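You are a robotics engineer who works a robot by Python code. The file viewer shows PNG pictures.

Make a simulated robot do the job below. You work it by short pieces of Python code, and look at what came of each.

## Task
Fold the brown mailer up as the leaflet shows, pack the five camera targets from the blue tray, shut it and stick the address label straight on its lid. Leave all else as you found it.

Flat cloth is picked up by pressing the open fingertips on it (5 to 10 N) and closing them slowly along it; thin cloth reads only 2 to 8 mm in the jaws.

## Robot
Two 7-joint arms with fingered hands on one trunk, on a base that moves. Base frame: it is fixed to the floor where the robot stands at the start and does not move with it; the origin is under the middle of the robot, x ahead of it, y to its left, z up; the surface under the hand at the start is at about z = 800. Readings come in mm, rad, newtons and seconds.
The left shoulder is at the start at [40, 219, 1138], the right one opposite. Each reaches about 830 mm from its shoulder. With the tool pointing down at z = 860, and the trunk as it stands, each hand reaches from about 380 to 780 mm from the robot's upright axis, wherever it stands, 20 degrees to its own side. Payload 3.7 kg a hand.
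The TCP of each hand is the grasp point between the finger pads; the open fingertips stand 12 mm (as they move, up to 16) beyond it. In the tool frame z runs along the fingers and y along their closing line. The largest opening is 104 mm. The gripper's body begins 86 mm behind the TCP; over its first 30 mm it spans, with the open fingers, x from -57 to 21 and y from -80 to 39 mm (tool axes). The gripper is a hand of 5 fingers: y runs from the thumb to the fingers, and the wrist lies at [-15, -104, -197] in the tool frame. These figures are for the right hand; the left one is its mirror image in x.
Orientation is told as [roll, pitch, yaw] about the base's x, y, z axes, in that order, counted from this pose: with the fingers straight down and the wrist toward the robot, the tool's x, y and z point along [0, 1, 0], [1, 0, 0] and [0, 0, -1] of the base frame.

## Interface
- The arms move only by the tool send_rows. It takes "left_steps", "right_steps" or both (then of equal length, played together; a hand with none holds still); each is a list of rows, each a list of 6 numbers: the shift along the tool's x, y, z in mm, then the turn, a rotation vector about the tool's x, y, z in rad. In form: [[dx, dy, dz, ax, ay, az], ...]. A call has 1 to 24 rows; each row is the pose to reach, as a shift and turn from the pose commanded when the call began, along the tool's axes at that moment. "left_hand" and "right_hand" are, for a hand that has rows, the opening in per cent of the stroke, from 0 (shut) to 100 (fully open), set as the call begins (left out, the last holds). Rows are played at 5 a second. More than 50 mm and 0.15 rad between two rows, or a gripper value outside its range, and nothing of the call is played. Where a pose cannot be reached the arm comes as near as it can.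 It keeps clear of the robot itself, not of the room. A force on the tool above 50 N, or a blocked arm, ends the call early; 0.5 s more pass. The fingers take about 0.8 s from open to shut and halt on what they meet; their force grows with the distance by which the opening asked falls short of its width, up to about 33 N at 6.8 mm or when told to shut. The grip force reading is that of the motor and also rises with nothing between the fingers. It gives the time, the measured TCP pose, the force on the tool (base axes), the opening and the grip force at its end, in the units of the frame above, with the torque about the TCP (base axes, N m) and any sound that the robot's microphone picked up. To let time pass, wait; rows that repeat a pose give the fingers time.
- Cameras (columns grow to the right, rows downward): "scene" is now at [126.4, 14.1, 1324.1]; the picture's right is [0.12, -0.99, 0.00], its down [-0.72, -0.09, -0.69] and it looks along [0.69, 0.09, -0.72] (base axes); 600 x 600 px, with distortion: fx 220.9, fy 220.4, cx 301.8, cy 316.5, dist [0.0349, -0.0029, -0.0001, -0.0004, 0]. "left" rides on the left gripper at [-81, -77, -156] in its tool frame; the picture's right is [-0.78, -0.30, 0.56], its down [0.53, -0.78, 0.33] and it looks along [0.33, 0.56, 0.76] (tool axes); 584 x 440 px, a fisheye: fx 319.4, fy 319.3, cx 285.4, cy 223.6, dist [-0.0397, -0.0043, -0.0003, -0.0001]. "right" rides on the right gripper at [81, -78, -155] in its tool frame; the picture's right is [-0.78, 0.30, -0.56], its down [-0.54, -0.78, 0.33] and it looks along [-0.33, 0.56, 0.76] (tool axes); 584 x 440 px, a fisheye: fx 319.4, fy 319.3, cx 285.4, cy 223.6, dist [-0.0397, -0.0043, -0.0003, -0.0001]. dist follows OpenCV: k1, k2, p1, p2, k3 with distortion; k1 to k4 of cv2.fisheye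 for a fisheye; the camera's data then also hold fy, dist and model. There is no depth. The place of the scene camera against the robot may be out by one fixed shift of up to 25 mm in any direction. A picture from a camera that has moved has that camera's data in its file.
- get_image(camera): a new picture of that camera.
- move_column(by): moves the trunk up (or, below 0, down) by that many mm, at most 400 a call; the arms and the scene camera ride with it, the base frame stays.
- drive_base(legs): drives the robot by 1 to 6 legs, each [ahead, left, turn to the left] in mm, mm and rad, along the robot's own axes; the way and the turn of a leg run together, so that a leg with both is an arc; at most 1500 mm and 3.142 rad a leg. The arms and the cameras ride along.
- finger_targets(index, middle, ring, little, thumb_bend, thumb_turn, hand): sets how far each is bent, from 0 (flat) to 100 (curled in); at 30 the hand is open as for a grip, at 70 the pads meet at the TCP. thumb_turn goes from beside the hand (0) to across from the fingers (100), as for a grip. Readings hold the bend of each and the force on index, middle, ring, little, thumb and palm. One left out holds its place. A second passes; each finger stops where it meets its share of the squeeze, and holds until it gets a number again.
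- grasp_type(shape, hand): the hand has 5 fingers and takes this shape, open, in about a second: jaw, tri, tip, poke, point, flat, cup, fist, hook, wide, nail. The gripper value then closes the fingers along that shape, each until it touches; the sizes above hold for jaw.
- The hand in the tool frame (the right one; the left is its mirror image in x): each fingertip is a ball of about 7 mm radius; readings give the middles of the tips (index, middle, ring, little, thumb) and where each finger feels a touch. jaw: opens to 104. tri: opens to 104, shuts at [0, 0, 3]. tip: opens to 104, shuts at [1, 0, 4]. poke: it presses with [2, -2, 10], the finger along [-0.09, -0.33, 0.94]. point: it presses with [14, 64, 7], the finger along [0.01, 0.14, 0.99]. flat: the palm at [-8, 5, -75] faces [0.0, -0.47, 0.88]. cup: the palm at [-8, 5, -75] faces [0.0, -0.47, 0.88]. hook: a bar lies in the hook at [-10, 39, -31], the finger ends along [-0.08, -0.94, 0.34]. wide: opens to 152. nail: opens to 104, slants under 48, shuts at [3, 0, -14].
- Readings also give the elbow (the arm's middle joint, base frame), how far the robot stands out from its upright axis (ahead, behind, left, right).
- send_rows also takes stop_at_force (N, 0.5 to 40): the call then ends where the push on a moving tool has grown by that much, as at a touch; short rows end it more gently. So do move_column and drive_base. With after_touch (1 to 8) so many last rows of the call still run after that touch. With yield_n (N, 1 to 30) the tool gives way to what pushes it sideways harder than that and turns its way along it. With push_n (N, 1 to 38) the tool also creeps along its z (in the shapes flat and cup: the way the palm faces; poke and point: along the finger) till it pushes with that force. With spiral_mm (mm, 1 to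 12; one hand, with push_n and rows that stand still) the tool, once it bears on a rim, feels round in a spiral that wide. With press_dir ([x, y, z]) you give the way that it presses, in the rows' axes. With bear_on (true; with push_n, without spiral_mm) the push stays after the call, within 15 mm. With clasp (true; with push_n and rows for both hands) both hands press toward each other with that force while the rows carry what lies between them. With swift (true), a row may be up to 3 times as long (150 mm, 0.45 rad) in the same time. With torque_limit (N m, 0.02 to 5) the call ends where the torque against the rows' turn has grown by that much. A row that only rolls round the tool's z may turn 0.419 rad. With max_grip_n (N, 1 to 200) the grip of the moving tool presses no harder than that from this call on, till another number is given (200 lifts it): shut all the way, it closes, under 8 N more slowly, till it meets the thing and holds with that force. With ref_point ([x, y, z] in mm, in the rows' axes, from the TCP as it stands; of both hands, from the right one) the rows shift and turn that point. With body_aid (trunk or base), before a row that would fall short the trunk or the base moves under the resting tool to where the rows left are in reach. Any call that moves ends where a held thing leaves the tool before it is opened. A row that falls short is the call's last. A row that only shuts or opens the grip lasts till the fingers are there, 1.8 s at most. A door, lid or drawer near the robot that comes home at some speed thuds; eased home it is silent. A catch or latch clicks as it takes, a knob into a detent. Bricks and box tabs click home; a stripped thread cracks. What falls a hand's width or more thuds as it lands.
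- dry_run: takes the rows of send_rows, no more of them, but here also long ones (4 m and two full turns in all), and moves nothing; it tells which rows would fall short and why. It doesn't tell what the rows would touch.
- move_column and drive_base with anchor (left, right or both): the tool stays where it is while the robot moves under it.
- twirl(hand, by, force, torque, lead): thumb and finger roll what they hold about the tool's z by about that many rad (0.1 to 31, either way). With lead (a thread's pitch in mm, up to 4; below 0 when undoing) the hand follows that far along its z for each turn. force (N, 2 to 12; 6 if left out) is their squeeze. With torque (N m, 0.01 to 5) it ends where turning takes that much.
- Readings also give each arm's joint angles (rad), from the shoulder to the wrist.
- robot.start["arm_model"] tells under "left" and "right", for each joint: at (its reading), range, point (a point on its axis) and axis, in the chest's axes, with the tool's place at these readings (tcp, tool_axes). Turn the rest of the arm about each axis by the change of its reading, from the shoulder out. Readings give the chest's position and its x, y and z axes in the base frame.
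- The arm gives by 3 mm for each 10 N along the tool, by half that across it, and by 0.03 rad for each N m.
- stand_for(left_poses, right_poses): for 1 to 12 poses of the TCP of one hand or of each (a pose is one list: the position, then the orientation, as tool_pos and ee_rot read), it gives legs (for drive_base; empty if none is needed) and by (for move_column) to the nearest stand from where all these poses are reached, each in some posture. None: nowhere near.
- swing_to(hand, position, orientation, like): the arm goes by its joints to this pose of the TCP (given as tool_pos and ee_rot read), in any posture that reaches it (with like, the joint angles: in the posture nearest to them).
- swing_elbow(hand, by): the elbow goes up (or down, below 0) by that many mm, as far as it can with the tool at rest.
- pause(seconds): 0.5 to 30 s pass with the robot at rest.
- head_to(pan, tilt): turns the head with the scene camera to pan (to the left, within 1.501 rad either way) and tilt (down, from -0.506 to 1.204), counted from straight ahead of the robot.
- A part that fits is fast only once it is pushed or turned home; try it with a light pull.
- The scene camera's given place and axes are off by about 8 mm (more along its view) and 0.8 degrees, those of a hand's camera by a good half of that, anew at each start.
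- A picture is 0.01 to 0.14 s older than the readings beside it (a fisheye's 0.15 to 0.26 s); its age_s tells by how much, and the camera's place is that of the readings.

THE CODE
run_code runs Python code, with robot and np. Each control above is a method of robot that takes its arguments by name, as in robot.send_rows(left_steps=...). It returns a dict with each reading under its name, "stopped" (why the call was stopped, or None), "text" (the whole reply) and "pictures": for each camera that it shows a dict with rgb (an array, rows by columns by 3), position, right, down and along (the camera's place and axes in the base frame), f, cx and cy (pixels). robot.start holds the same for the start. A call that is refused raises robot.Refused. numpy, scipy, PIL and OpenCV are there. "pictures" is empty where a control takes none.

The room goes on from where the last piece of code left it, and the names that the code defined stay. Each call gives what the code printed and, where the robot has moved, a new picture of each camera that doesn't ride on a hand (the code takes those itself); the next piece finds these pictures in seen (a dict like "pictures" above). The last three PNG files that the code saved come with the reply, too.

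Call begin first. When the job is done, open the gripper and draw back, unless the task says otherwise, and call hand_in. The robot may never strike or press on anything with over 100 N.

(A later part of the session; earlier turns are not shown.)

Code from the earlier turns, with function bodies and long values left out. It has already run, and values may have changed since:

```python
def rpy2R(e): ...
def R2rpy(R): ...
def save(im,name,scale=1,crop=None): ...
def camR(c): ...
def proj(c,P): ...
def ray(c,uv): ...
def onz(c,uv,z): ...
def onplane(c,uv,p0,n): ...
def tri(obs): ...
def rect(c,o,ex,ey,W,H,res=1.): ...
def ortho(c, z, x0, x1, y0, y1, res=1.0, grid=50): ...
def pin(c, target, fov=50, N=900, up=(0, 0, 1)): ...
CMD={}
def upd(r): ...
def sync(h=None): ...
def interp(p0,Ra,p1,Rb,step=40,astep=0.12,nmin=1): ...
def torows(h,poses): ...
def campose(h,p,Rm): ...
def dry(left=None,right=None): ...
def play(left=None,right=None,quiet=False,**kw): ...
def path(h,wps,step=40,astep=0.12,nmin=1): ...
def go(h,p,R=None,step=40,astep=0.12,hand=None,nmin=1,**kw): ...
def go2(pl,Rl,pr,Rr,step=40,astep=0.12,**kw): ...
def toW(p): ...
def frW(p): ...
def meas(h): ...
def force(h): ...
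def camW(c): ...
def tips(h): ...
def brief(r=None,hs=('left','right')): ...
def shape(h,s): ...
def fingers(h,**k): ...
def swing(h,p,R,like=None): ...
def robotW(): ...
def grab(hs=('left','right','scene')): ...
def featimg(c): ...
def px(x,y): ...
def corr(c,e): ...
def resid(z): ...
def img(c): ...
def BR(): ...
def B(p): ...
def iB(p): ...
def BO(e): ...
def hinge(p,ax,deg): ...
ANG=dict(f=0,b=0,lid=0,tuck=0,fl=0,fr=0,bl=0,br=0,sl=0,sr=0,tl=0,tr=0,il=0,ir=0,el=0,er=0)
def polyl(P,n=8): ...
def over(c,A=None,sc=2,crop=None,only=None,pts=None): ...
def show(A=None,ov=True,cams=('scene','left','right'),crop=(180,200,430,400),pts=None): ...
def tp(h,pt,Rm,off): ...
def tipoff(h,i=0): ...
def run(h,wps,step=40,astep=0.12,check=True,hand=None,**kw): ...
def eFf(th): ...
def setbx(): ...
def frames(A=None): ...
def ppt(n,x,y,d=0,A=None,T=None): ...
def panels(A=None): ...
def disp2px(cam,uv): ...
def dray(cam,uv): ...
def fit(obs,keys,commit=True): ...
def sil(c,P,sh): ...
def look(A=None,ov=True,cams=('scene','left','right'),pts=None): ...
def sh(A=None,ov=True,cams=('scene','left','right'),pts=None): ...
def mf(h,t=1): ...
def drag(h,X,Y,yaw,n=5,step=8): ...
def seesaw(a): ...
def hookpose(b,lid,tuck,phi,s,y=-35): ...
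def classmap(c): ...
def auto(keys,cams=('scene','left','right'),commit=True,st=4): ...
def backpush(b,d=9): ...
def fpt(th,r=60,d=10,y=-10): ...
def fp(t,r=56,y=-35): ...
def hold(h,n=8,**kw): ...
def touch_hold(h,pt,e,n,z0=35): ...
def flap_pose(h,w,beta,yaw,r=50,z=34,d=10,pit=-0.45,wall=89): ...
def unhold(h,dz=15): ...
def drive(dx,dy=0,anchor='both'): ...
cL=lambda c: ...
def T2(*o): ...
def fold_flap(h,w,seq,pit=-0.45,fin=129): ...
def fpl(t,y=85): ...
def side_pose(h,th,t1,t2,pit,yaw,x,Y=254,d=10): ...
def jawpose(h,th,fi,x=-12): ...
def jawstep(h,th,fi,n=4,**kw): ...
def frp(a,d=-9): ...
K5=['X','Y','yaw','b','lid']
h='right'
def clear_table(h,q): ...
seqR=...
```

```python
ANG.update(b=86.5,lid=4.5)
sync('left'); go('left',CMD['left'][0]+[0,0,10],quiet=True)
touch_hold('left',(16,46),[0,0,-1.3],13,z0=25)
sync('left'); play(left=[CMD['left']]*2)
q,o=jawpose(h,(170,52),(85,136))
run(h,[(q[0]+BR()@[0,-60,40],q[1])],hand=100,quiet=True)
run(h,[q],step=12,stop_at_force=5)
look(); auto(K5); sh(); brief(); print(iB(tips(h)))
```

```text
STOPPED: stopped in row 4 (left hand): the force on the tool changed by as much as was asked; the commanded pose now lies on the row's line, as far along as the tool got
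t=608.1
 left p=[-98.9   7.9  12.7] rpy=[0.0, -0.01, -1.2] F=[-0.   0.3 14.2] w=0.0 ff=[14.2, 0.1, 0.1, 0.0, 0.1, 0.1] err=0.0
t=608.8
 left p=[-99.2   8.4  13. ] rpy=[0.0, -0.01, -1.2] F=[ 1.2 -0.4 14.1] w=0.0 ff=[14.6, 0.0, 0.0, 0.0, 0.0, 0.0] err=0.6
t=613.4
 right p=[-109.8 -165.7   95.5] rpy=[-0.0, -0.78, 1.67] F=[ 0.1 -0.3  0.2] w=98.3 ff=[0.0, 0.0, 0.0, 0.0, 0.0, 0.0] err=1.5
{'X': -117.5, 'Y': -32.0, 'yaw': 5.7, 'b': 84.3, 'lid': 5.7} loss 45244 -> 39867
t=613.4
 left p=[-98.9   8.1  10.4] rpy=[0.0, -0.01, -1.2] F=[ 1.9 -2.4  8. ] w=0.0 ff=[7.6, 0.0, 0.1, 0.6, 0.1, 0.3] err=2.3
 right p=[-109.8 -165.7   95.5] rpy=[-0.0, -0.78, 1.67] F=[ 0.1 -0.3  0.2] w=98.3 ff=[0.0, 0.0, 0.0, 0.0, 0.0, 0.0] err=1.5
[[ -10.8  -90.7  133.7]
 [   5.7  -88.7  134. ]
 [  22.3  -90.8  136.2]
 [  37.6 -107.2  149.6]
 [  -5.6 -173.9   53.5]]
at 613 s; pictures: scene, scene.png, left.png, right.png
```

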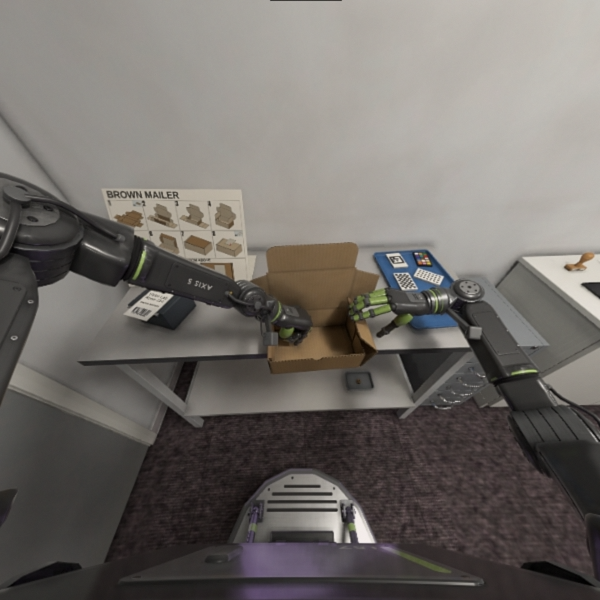

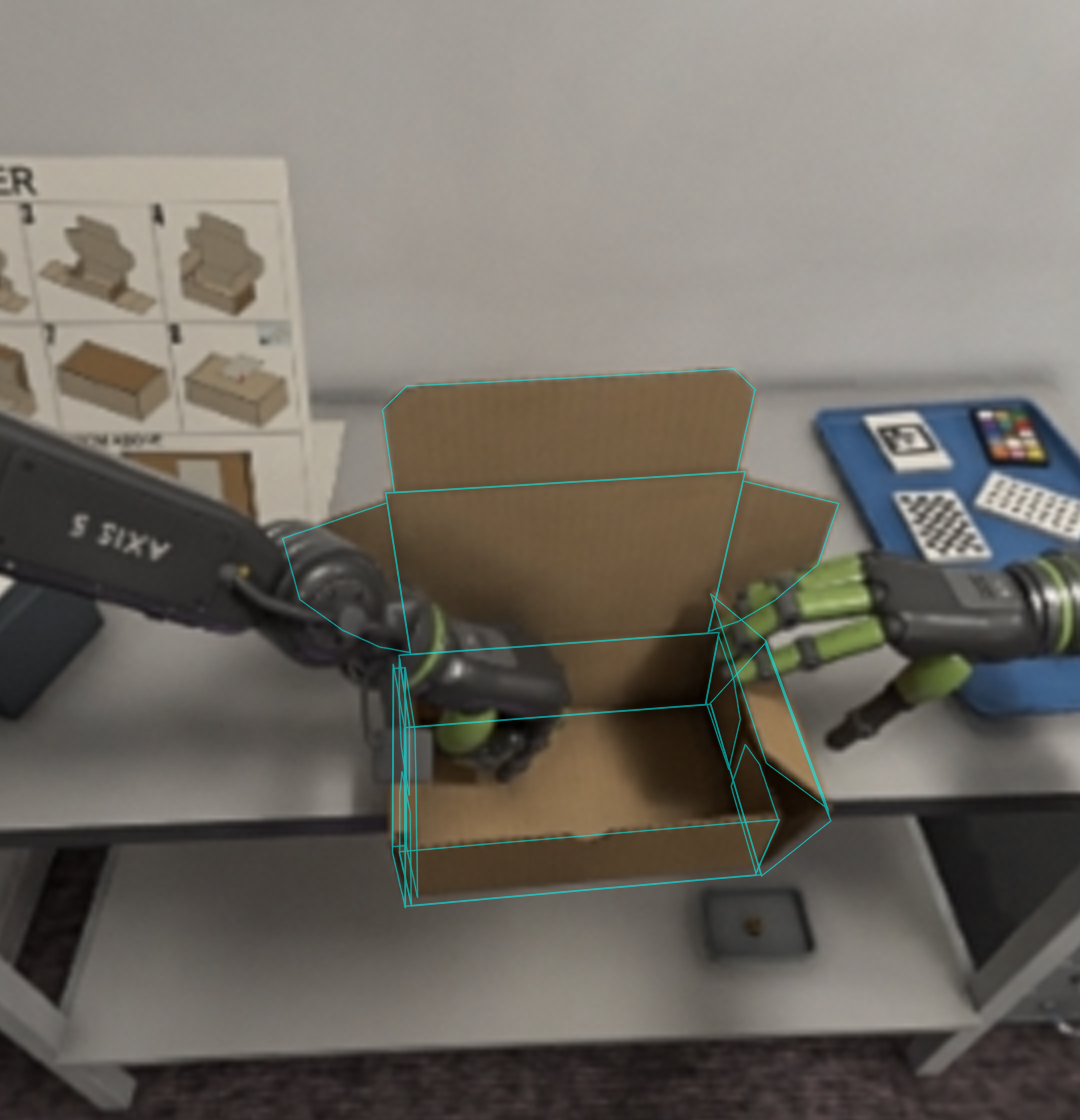

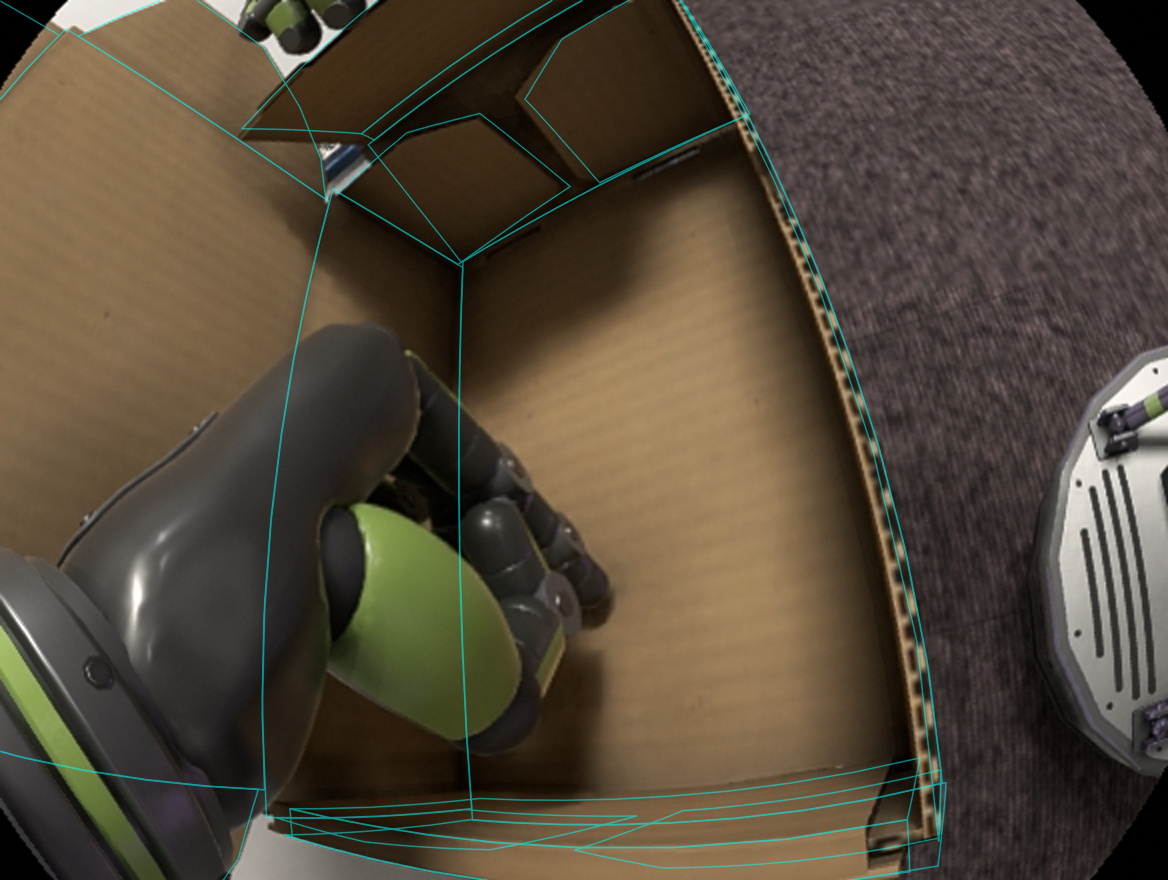

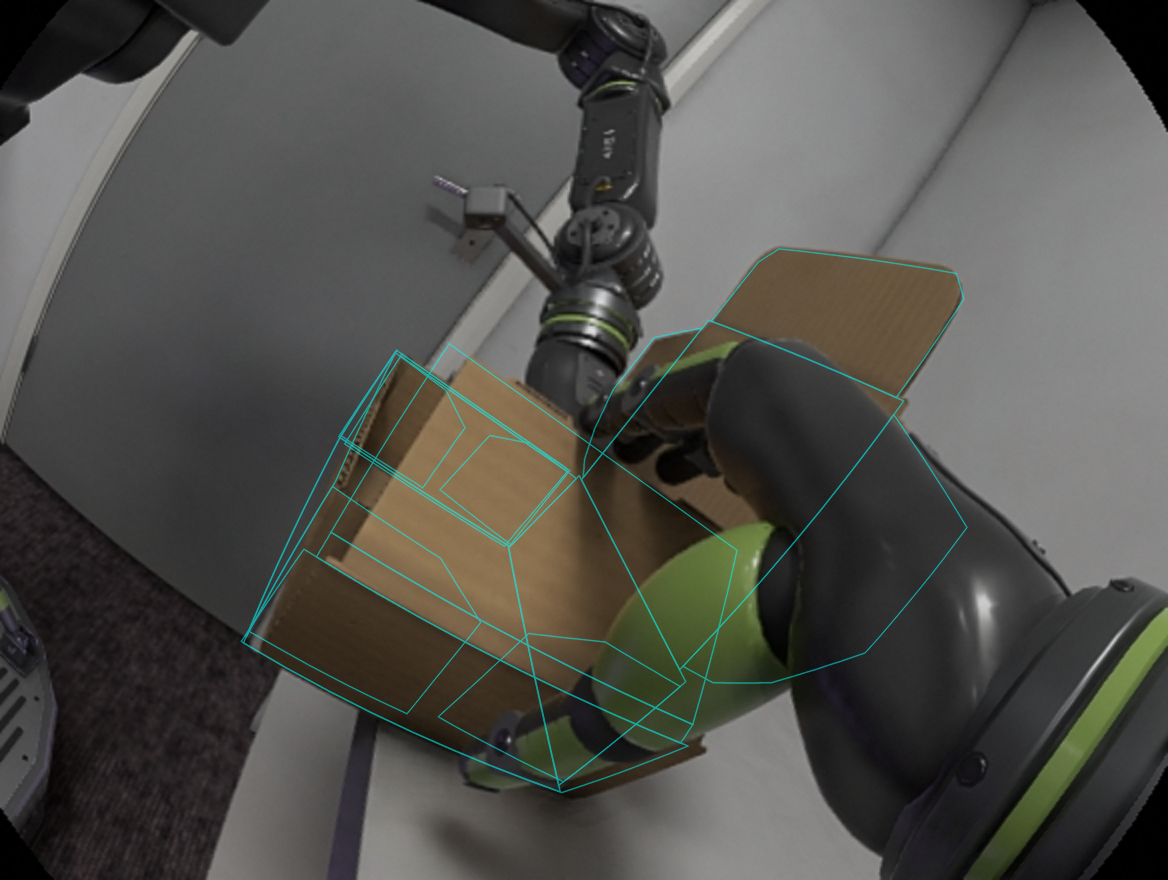

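```python
ANG.update(X=-115,Y=-32.5,b=86.5,lid=4.5); setbx()
q,o=jawpose(h,(126.5,52),(41.5,136))
run(h,[q],step=5,stop_at_force=8); print(mf(h))
for th,fi in (((125,52),(45,128)),((125,52),(51,118)),((125,52),(54,106)),((125,51),(54,95))):
    if not jawstep(h,th,fi): break
ANG.update(sr=90,tr=55,ir=35)
look(); auto(['X','Y','yaw'],commit=False); sh(); brief()
```

```text
t=615.9
 right p=[-118.2 -118.5   96.2] rpy=[-0.0, -0.78, 1.67] F=[-0.2 -0.8 -0.1] w=97.5 ff=[0.1, 0.0, 0.0, 0.0, 1.0, 0.0] err=0.9
[ 0.2 -1.  -0.4]
(125, 52) (45, 128) o=92 w 89.7 F [-0.2 -1.2 -0.4] [0.0, 0.0, 0.0, 0.0, 1.1, 0.1] th [-123.6   54.2] idx [-45.2 126.1]
STOPPED: stopped in row 3 (right hand): the held thing left the tool; the commanded pose is now the measured one
(125, 52) (51, 118) o=81 w 80.2 F [ 0.1 -1.1 -0. ] [0.0, 0.0, 0.0, 0.0, 2.4, 0.0] th [-122.4   54.1] idx [-52.6 113. ]
STOPPED: stopped in row 4 (right hand): the held thing left the tool; the commanded pose is now the measured one
(125, 52) (54, 106) o=71 w 74.7 F [ 0.1 -0.7  0.1] [0.2, 0.2, 0.1, 0.0, 0.0, 0.0] th [-124.4   52.4] idx [-52.7 104.8]
(125, 51) (54, 95) o=66 w 68.3 F [-0.  -0.3  0.7] [0.1, 0.6, 0.0, 0.0, 0.1, 0.1] th [-127.2   48.2] idx [-54.8  91.9]
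{'X': -118.5, 'Y': -10.0, 'yaw': 2.5} loss 51670 -> 40511
t=626.9
 left p=[-101.4   10.5   10.3] rpy=[0.0, -0.0, -1.2] F=[-0.4  0.1  2.2] w=0.0 ff=[2.0, 0.0, 0.0, 0.0, 0.0, 0.0] err=4.3
 right p=[-120.4 -125.7   73.7] rpy=[-0.0, -0.56, 1.67] F=[ 0.3 -0.5  0.9] w=68.3 ff=[0.1, 0.6, 0.0, 0.0, 0.1, 0.1] err=3.4
at 627 s; pictures: scene, scene.png, left.png, right.png
```

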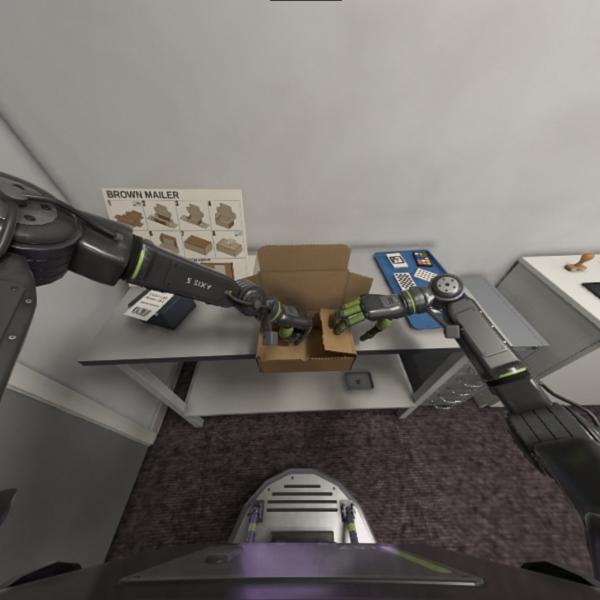

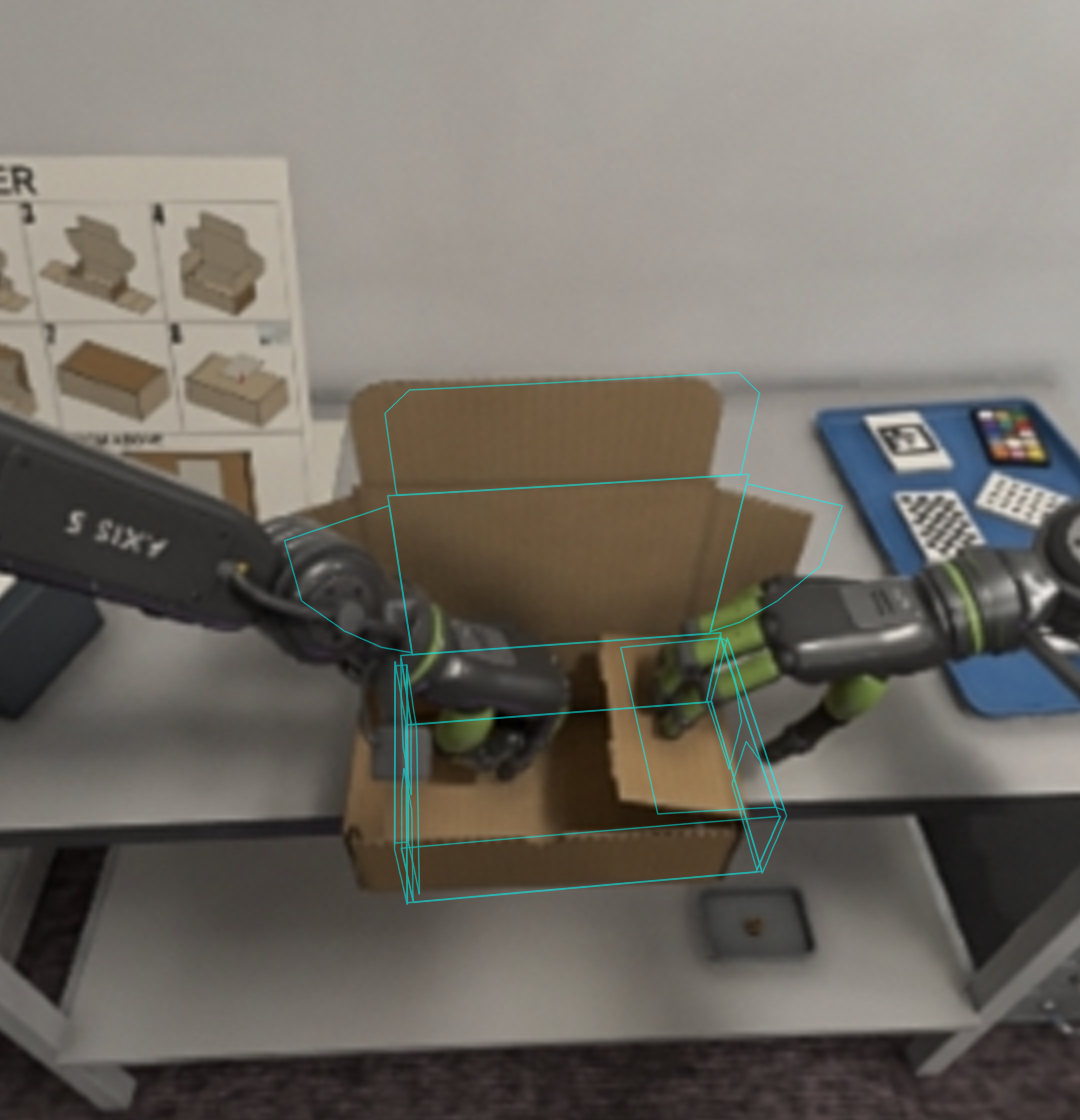

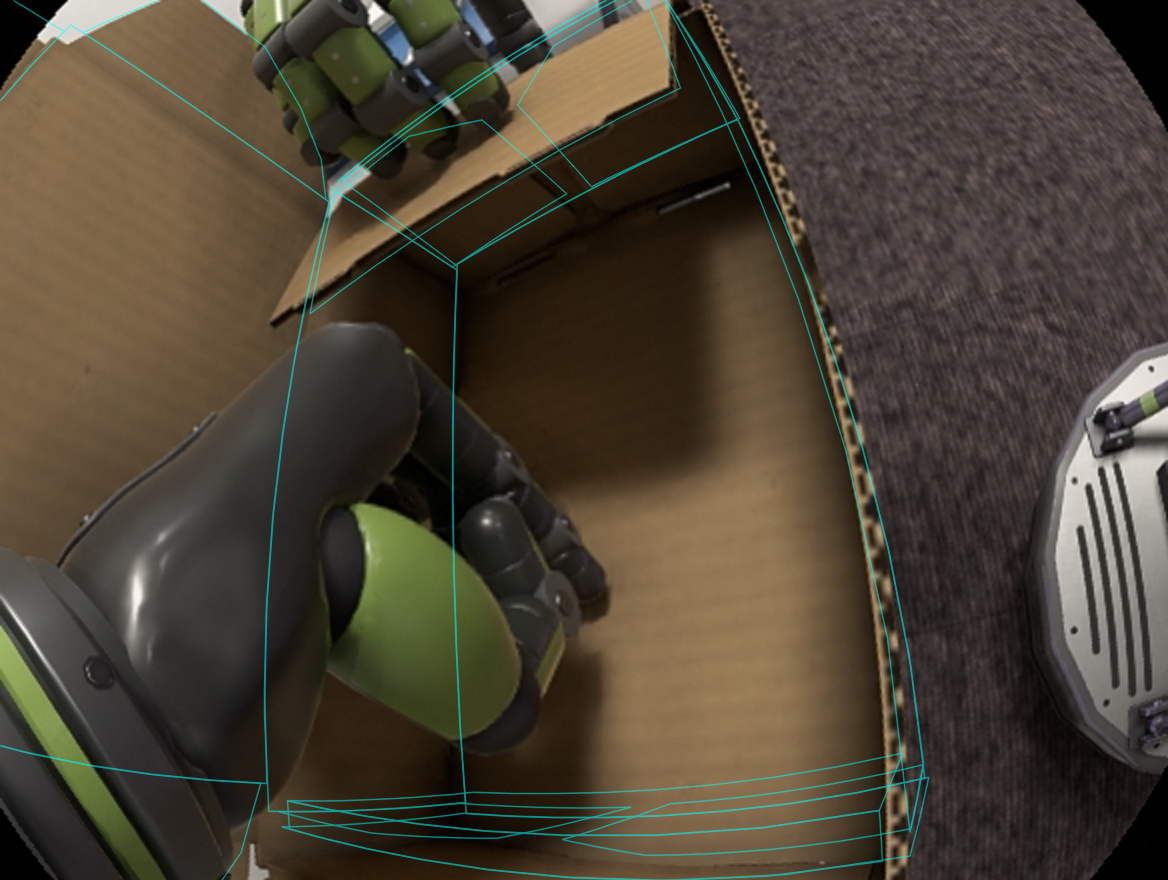

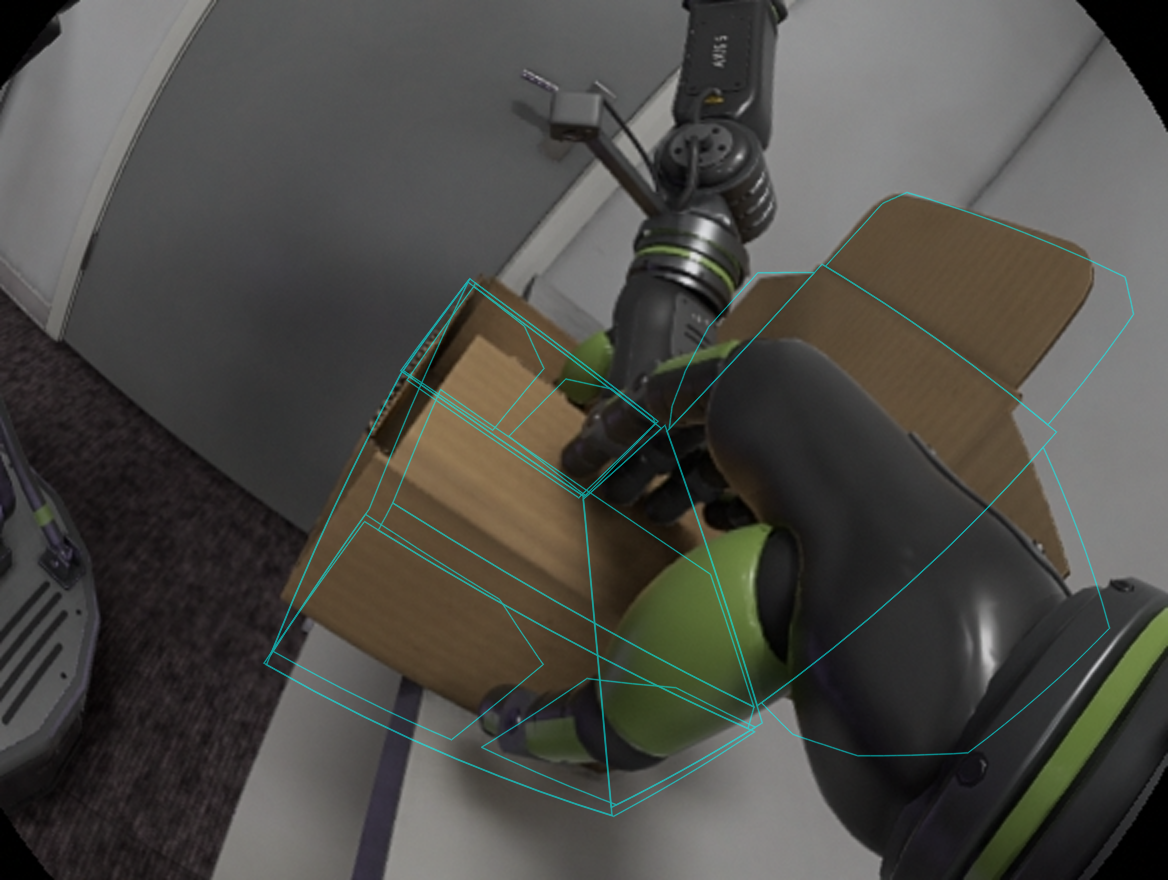

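```python
sync('left'); hold('left',12)
look(); auto(K5+['sr','tr']); sh(); brief(); print(iB(tips(h))); print(iB(tips('left')))
```

```text
t=628.1
 left p=[-96.7   8.    9.2] rpy=[0.01, -0.01, -1.2] F=[-0.6 -2.  11.1] w=0.0 ff=[11.1, 0.0, 0.0, 0.6, 0.0, 0.1] err=0.0
{'X': -117.5, 'Y': -7.5, 'yaw': 2.1, 'b': 83.7, 'lid': 7.3, 'sr': 85.0, 'tr': 54.5} loss 53398 -> 40390
t=628.1
 left p=[-96.7   8.    9.2] rpy=[0.01, -0.01, -1.2] F=[-0.6 -2.  11.1] w=0.0 ff=[11.1, 0.0, 0.0, 0.6, 0.0, 0.1] err=0.0
 right p=[-119.3 -125.6   76.1] rpy=[-0.0, -0.56, 1.67] F=[-0.7 -0.2  0.2] w=67.4 ff=[0.0, 0.6, 0.0, 0.0, 0.0, 0.1] err=2.0
[[ -14.4  -81.1   94.3]
 [   2.8  -81.7   95. ]
 [  20.   -80.2   97.8]
 [  33.8  -84.8  110.3]
 [  -3.5 -152.9   50.6]]
[[14.8 22.9 11. ]
 [28.1 21.6 55.4]
 [42.8 29.3 64.6]
 [53.7 34.7 71.5]
 [13.8 15.9 50. ]]
at 628 s; pictures: scene, scene.png, left.png, right.png
```

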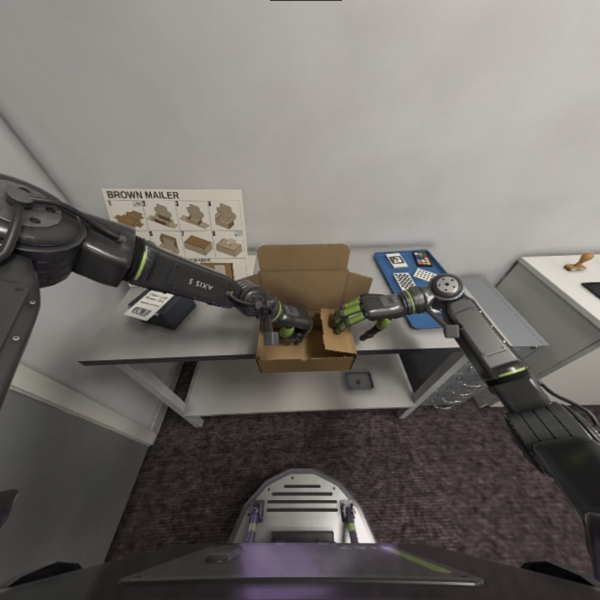

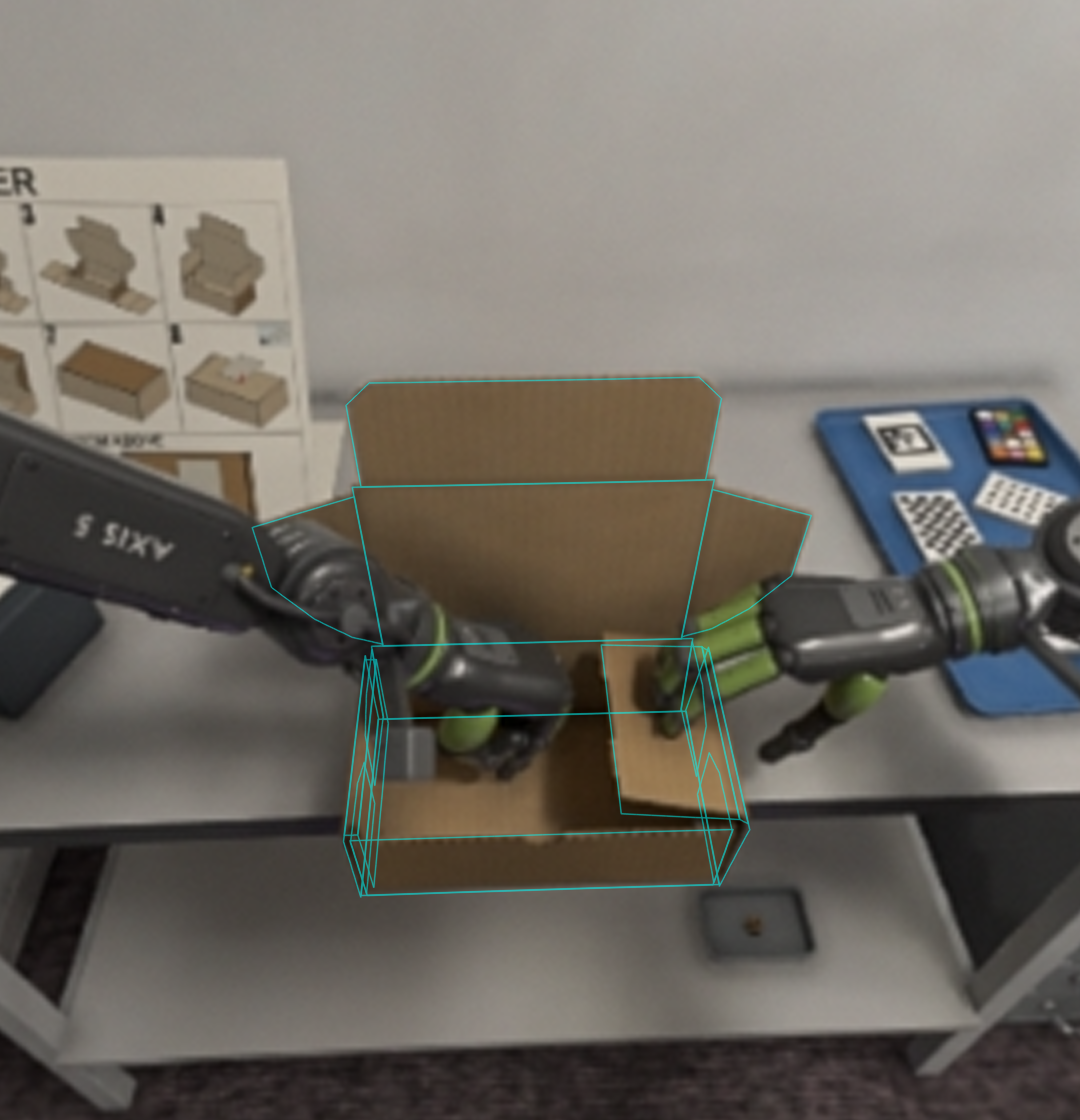

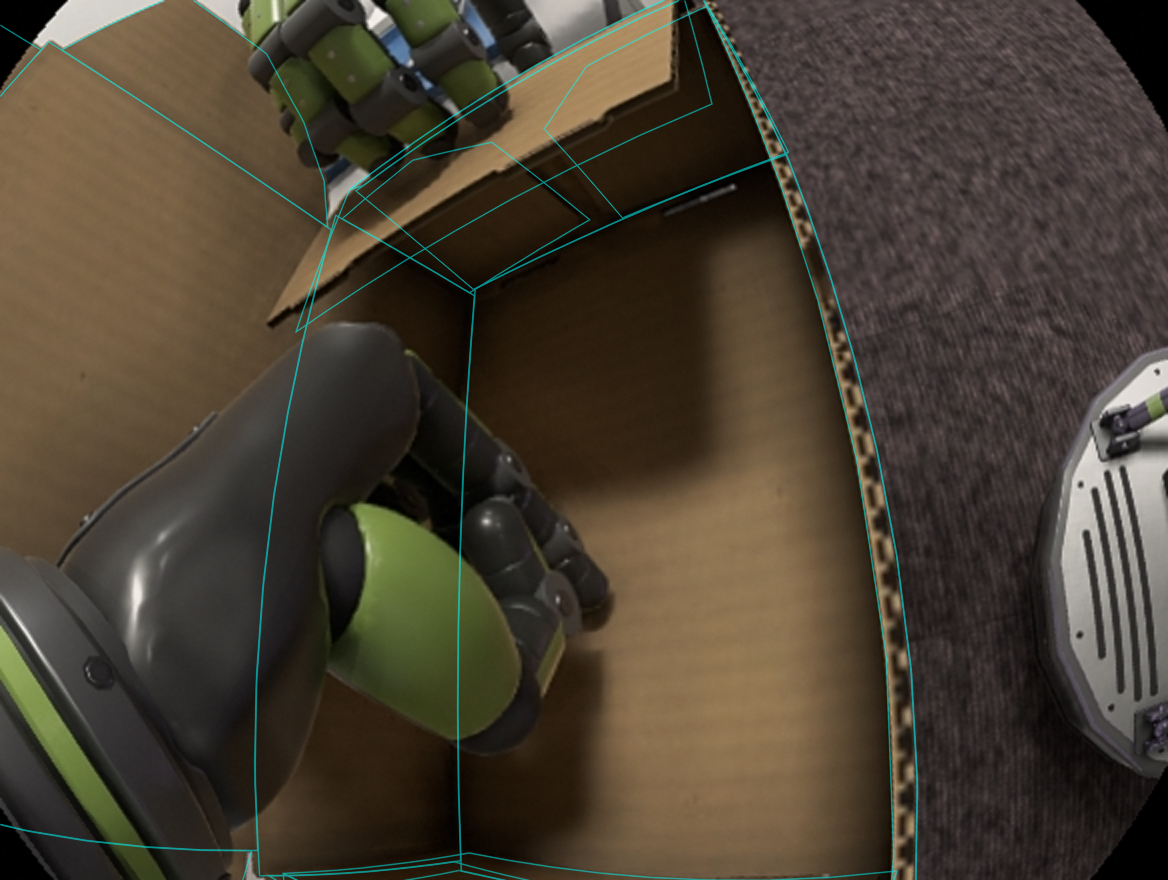

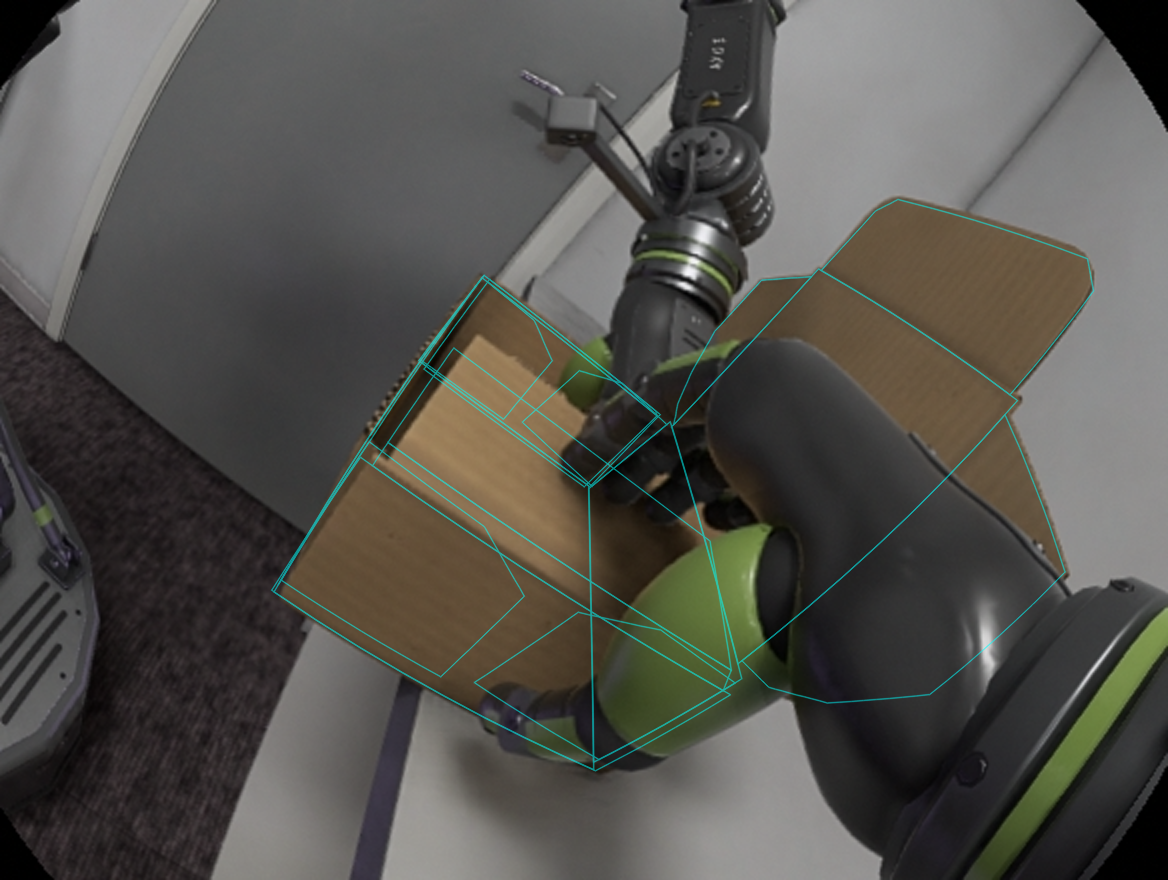

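```python
ANG.update(X=-116,b=86,lid=4.5,tr=50,ir=30); setbx()
unhold('left',16)
touch_hold('left',(20,46),[0,0,-1.3],11,z0=24)
upd(robot.pause(seconds=2))
look(); auto(K5); sh(); brief(); print(iB(tips(h))); print(iB(tips('left')))
```

```text
STOPPED: stopped in row 3 (left hand): the force on the tool changed by as much as was asked; the commanded pose now lies on the row's line, as far along as the tool got
t=632.8
 left p=[-98.4  37.2  13.6] rpy=[0.01, -0.01, -1.26] F=[ 1.  -1.9 11.1] w=0.0 ff=[10.8, 0.0, 0.0, 0.2, 0.1, 0.1] err=0.0
{'X': -120.0, 'Y': -5.5, 'yaw': 2.1, 'b': 82.3, 'lid': 7.5} loss 43597 -> 40178
t=634.8
 left p=[-98.8  39.    9.9] rpy=[0.0, -0.01, -1.26] F=[ 1.  -3.4 10.2] w=0.0 ff=[10.3, 0.1, 0.1, 0.3, 0.0, 0.1] err=4.1
 right p=[-120.1 -126.4   76.1] rpy=[-0.0, -0.56, 1.67] F=[ 0.2 -0.3  1.2] w=67.8 ff=[0.1, 0.8, 0.1, 0.0, 0.0, 0.0] err=3.1
[[ -12.8  -84.    94.3]
 [   4.6  -83.2   94.5]
 [  21.6  -83.    97.7]
 [  35.4  -87.6  110.2]
 [  -1.8 -155.7   50.6]]
[[17.2 50.7 10.9]
 [30.1 50.1 56.1]
 [45.2 56.9 65.2]
 [57.1 62.  72.3]
 [15.5 45.3 50.8]]
at 635 s; pictures: scene, scene.png, left.png, right.png
```

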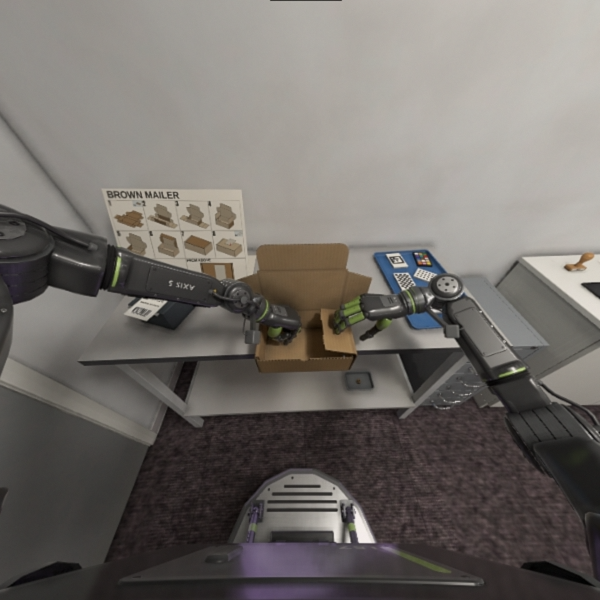

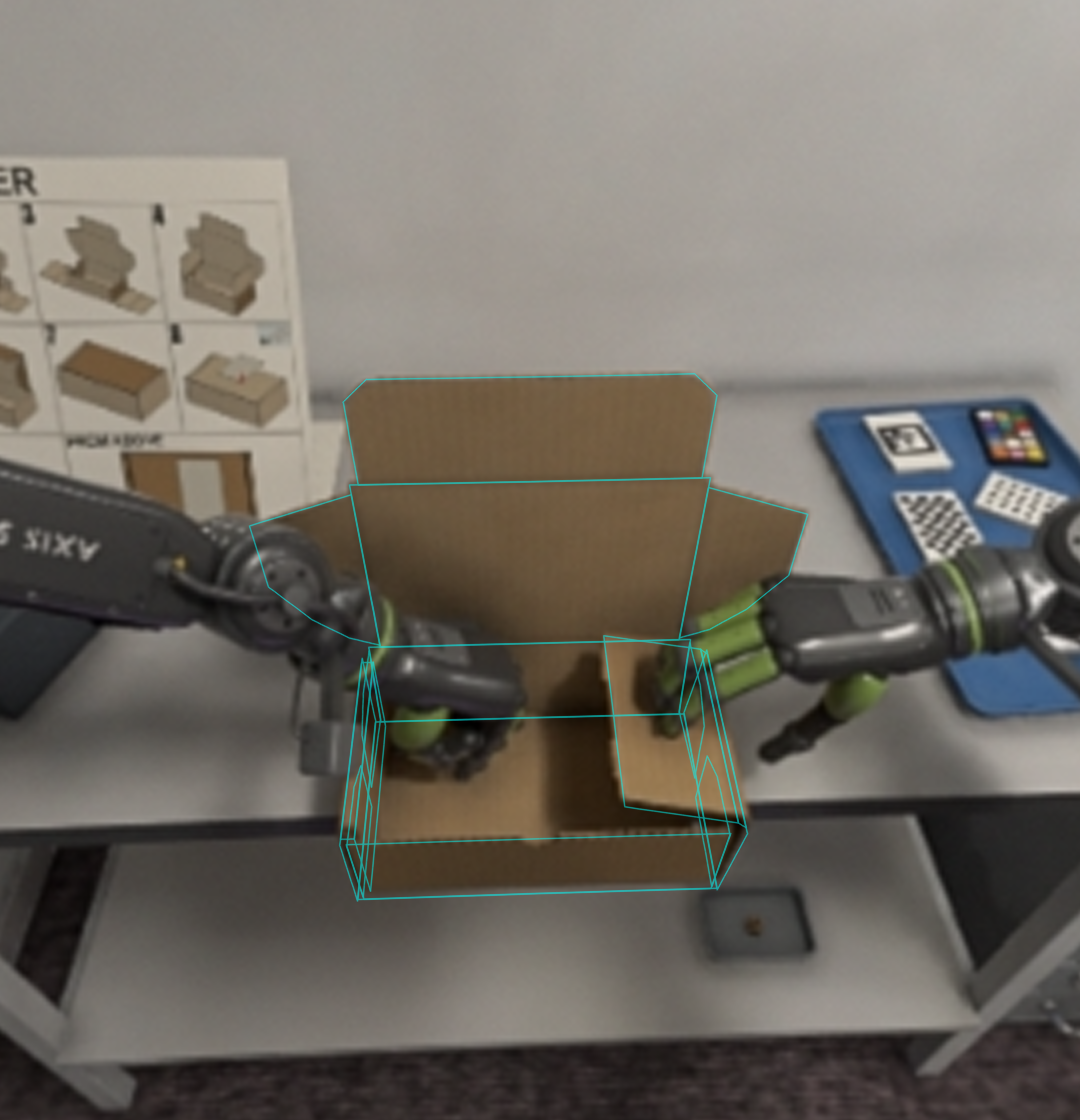

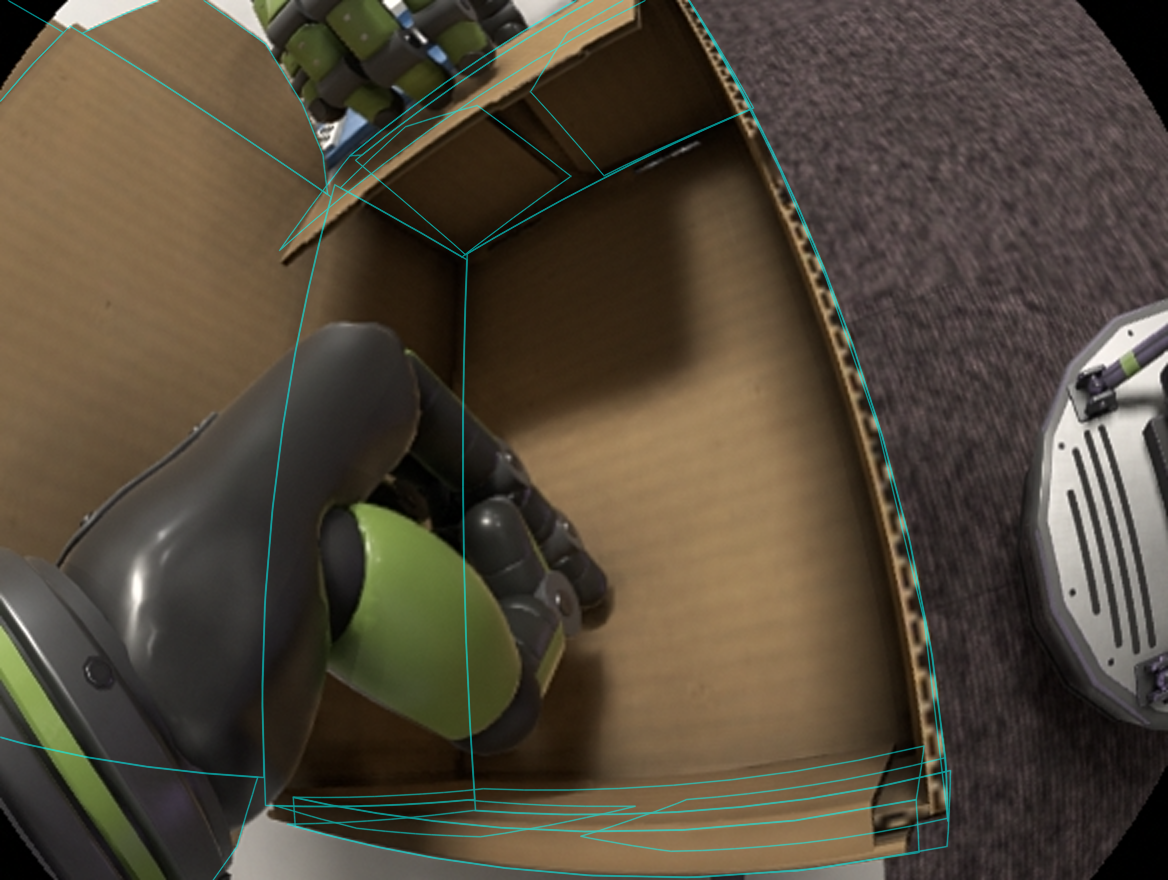

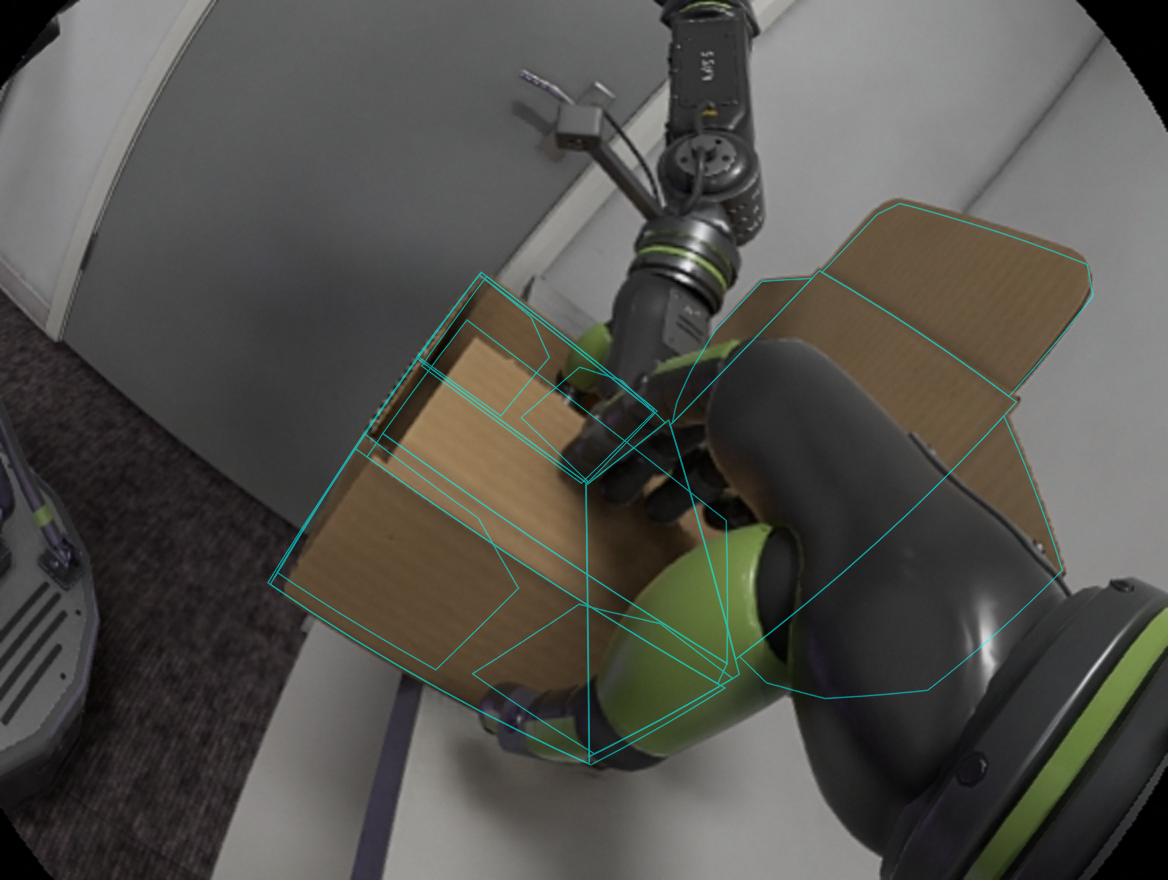

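```python
ANG.update(X=-116.5,Y=-7.3,yaw=2.0,b=85.5,lid=5); setbx()
sync(h)
for th,fi in (((140,51),(69,97)),((125,51),(54,95)),((125,50),(53,84)),((125,47),(53,73)),((125,45),(53,63))):
    if not jawstep(h,th,fi): break
    print('   holder',force('left'))
ANG.update(sr=90,tr=70,ir=45)
look(); auto(['X','Y','yaw'],commit=False); sh(); brief()
```

```text
(140, 51) (69, 97) o=67 w 68.6 F [ 0.2 -0.2  0.6] [0.0, 0.5, 0.0, 0.0, 0.0, 0.0] th [-140.3   50.2] idx [-67.9  95.7]
   holder [-0.3 -1.9 10.6]
(125, 51) (54, 95) o=66 w 67.6 F [ 0.1 -0.   0.7] [0.0, 0.7, 0.0, 0.0, 0.1, 0.1] th [-125.7   49.4] idx [-53.9  93.3]
   holder [0.3 1.  9.7]
(125, 50) (53, 84) o=62 w 56.3 F [ 0.  -2.2  0.5] [0.1, 0.6, 0.0, 0.0, 1.9, 0.0] th [-120.7   51.9] idx [-57.7  81.6]
   holder [-1.5  1.7 12.2]
(125, 47) (53, 73) o=59 w 64.2 F [ 0.  -0.1  1.1] [0.6, 0.5, 0.1, 0.0, 0.0, 0.1] th [-124.1   47.8] idx [-53.3  72.5]
   holder [-1.2  0.6 10.6]
(125, 45) (53, 63) o=57 w 59.5 F [0.3 0.2 1.4] [0.4, 1.0, 0.0, 0.0, 0.0, 0.1] th [-124.3   45.2] idx [-52.2  63.7]
   holder [-1.5  1.7 12.2]
{'X': -119.5, 'Y': -4.3, 'yaw': 2.1} loss 44171 -> 41066
t=646.8
 left p=[-99.4  41.4   9.3] rpy=[0.0, -0.0, -1.26] F=[-1.5  1.7 12.2] w=0.0 ff=[10.8, 0.1, 0.1, 0.4, 0.0, 0.1] err=6.1
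 right p=[-123.1  -96.4   57.8] rpy=[-0.0, -0.25, 1.6] F=[0.  0.5 0.9] w=59.5 ff=[0.4, 1.0, 0.0, 0.0, 0.0, 0.1] err=2.6
at 647 s; pictures: scene, scene.png, left.png, right.png
```

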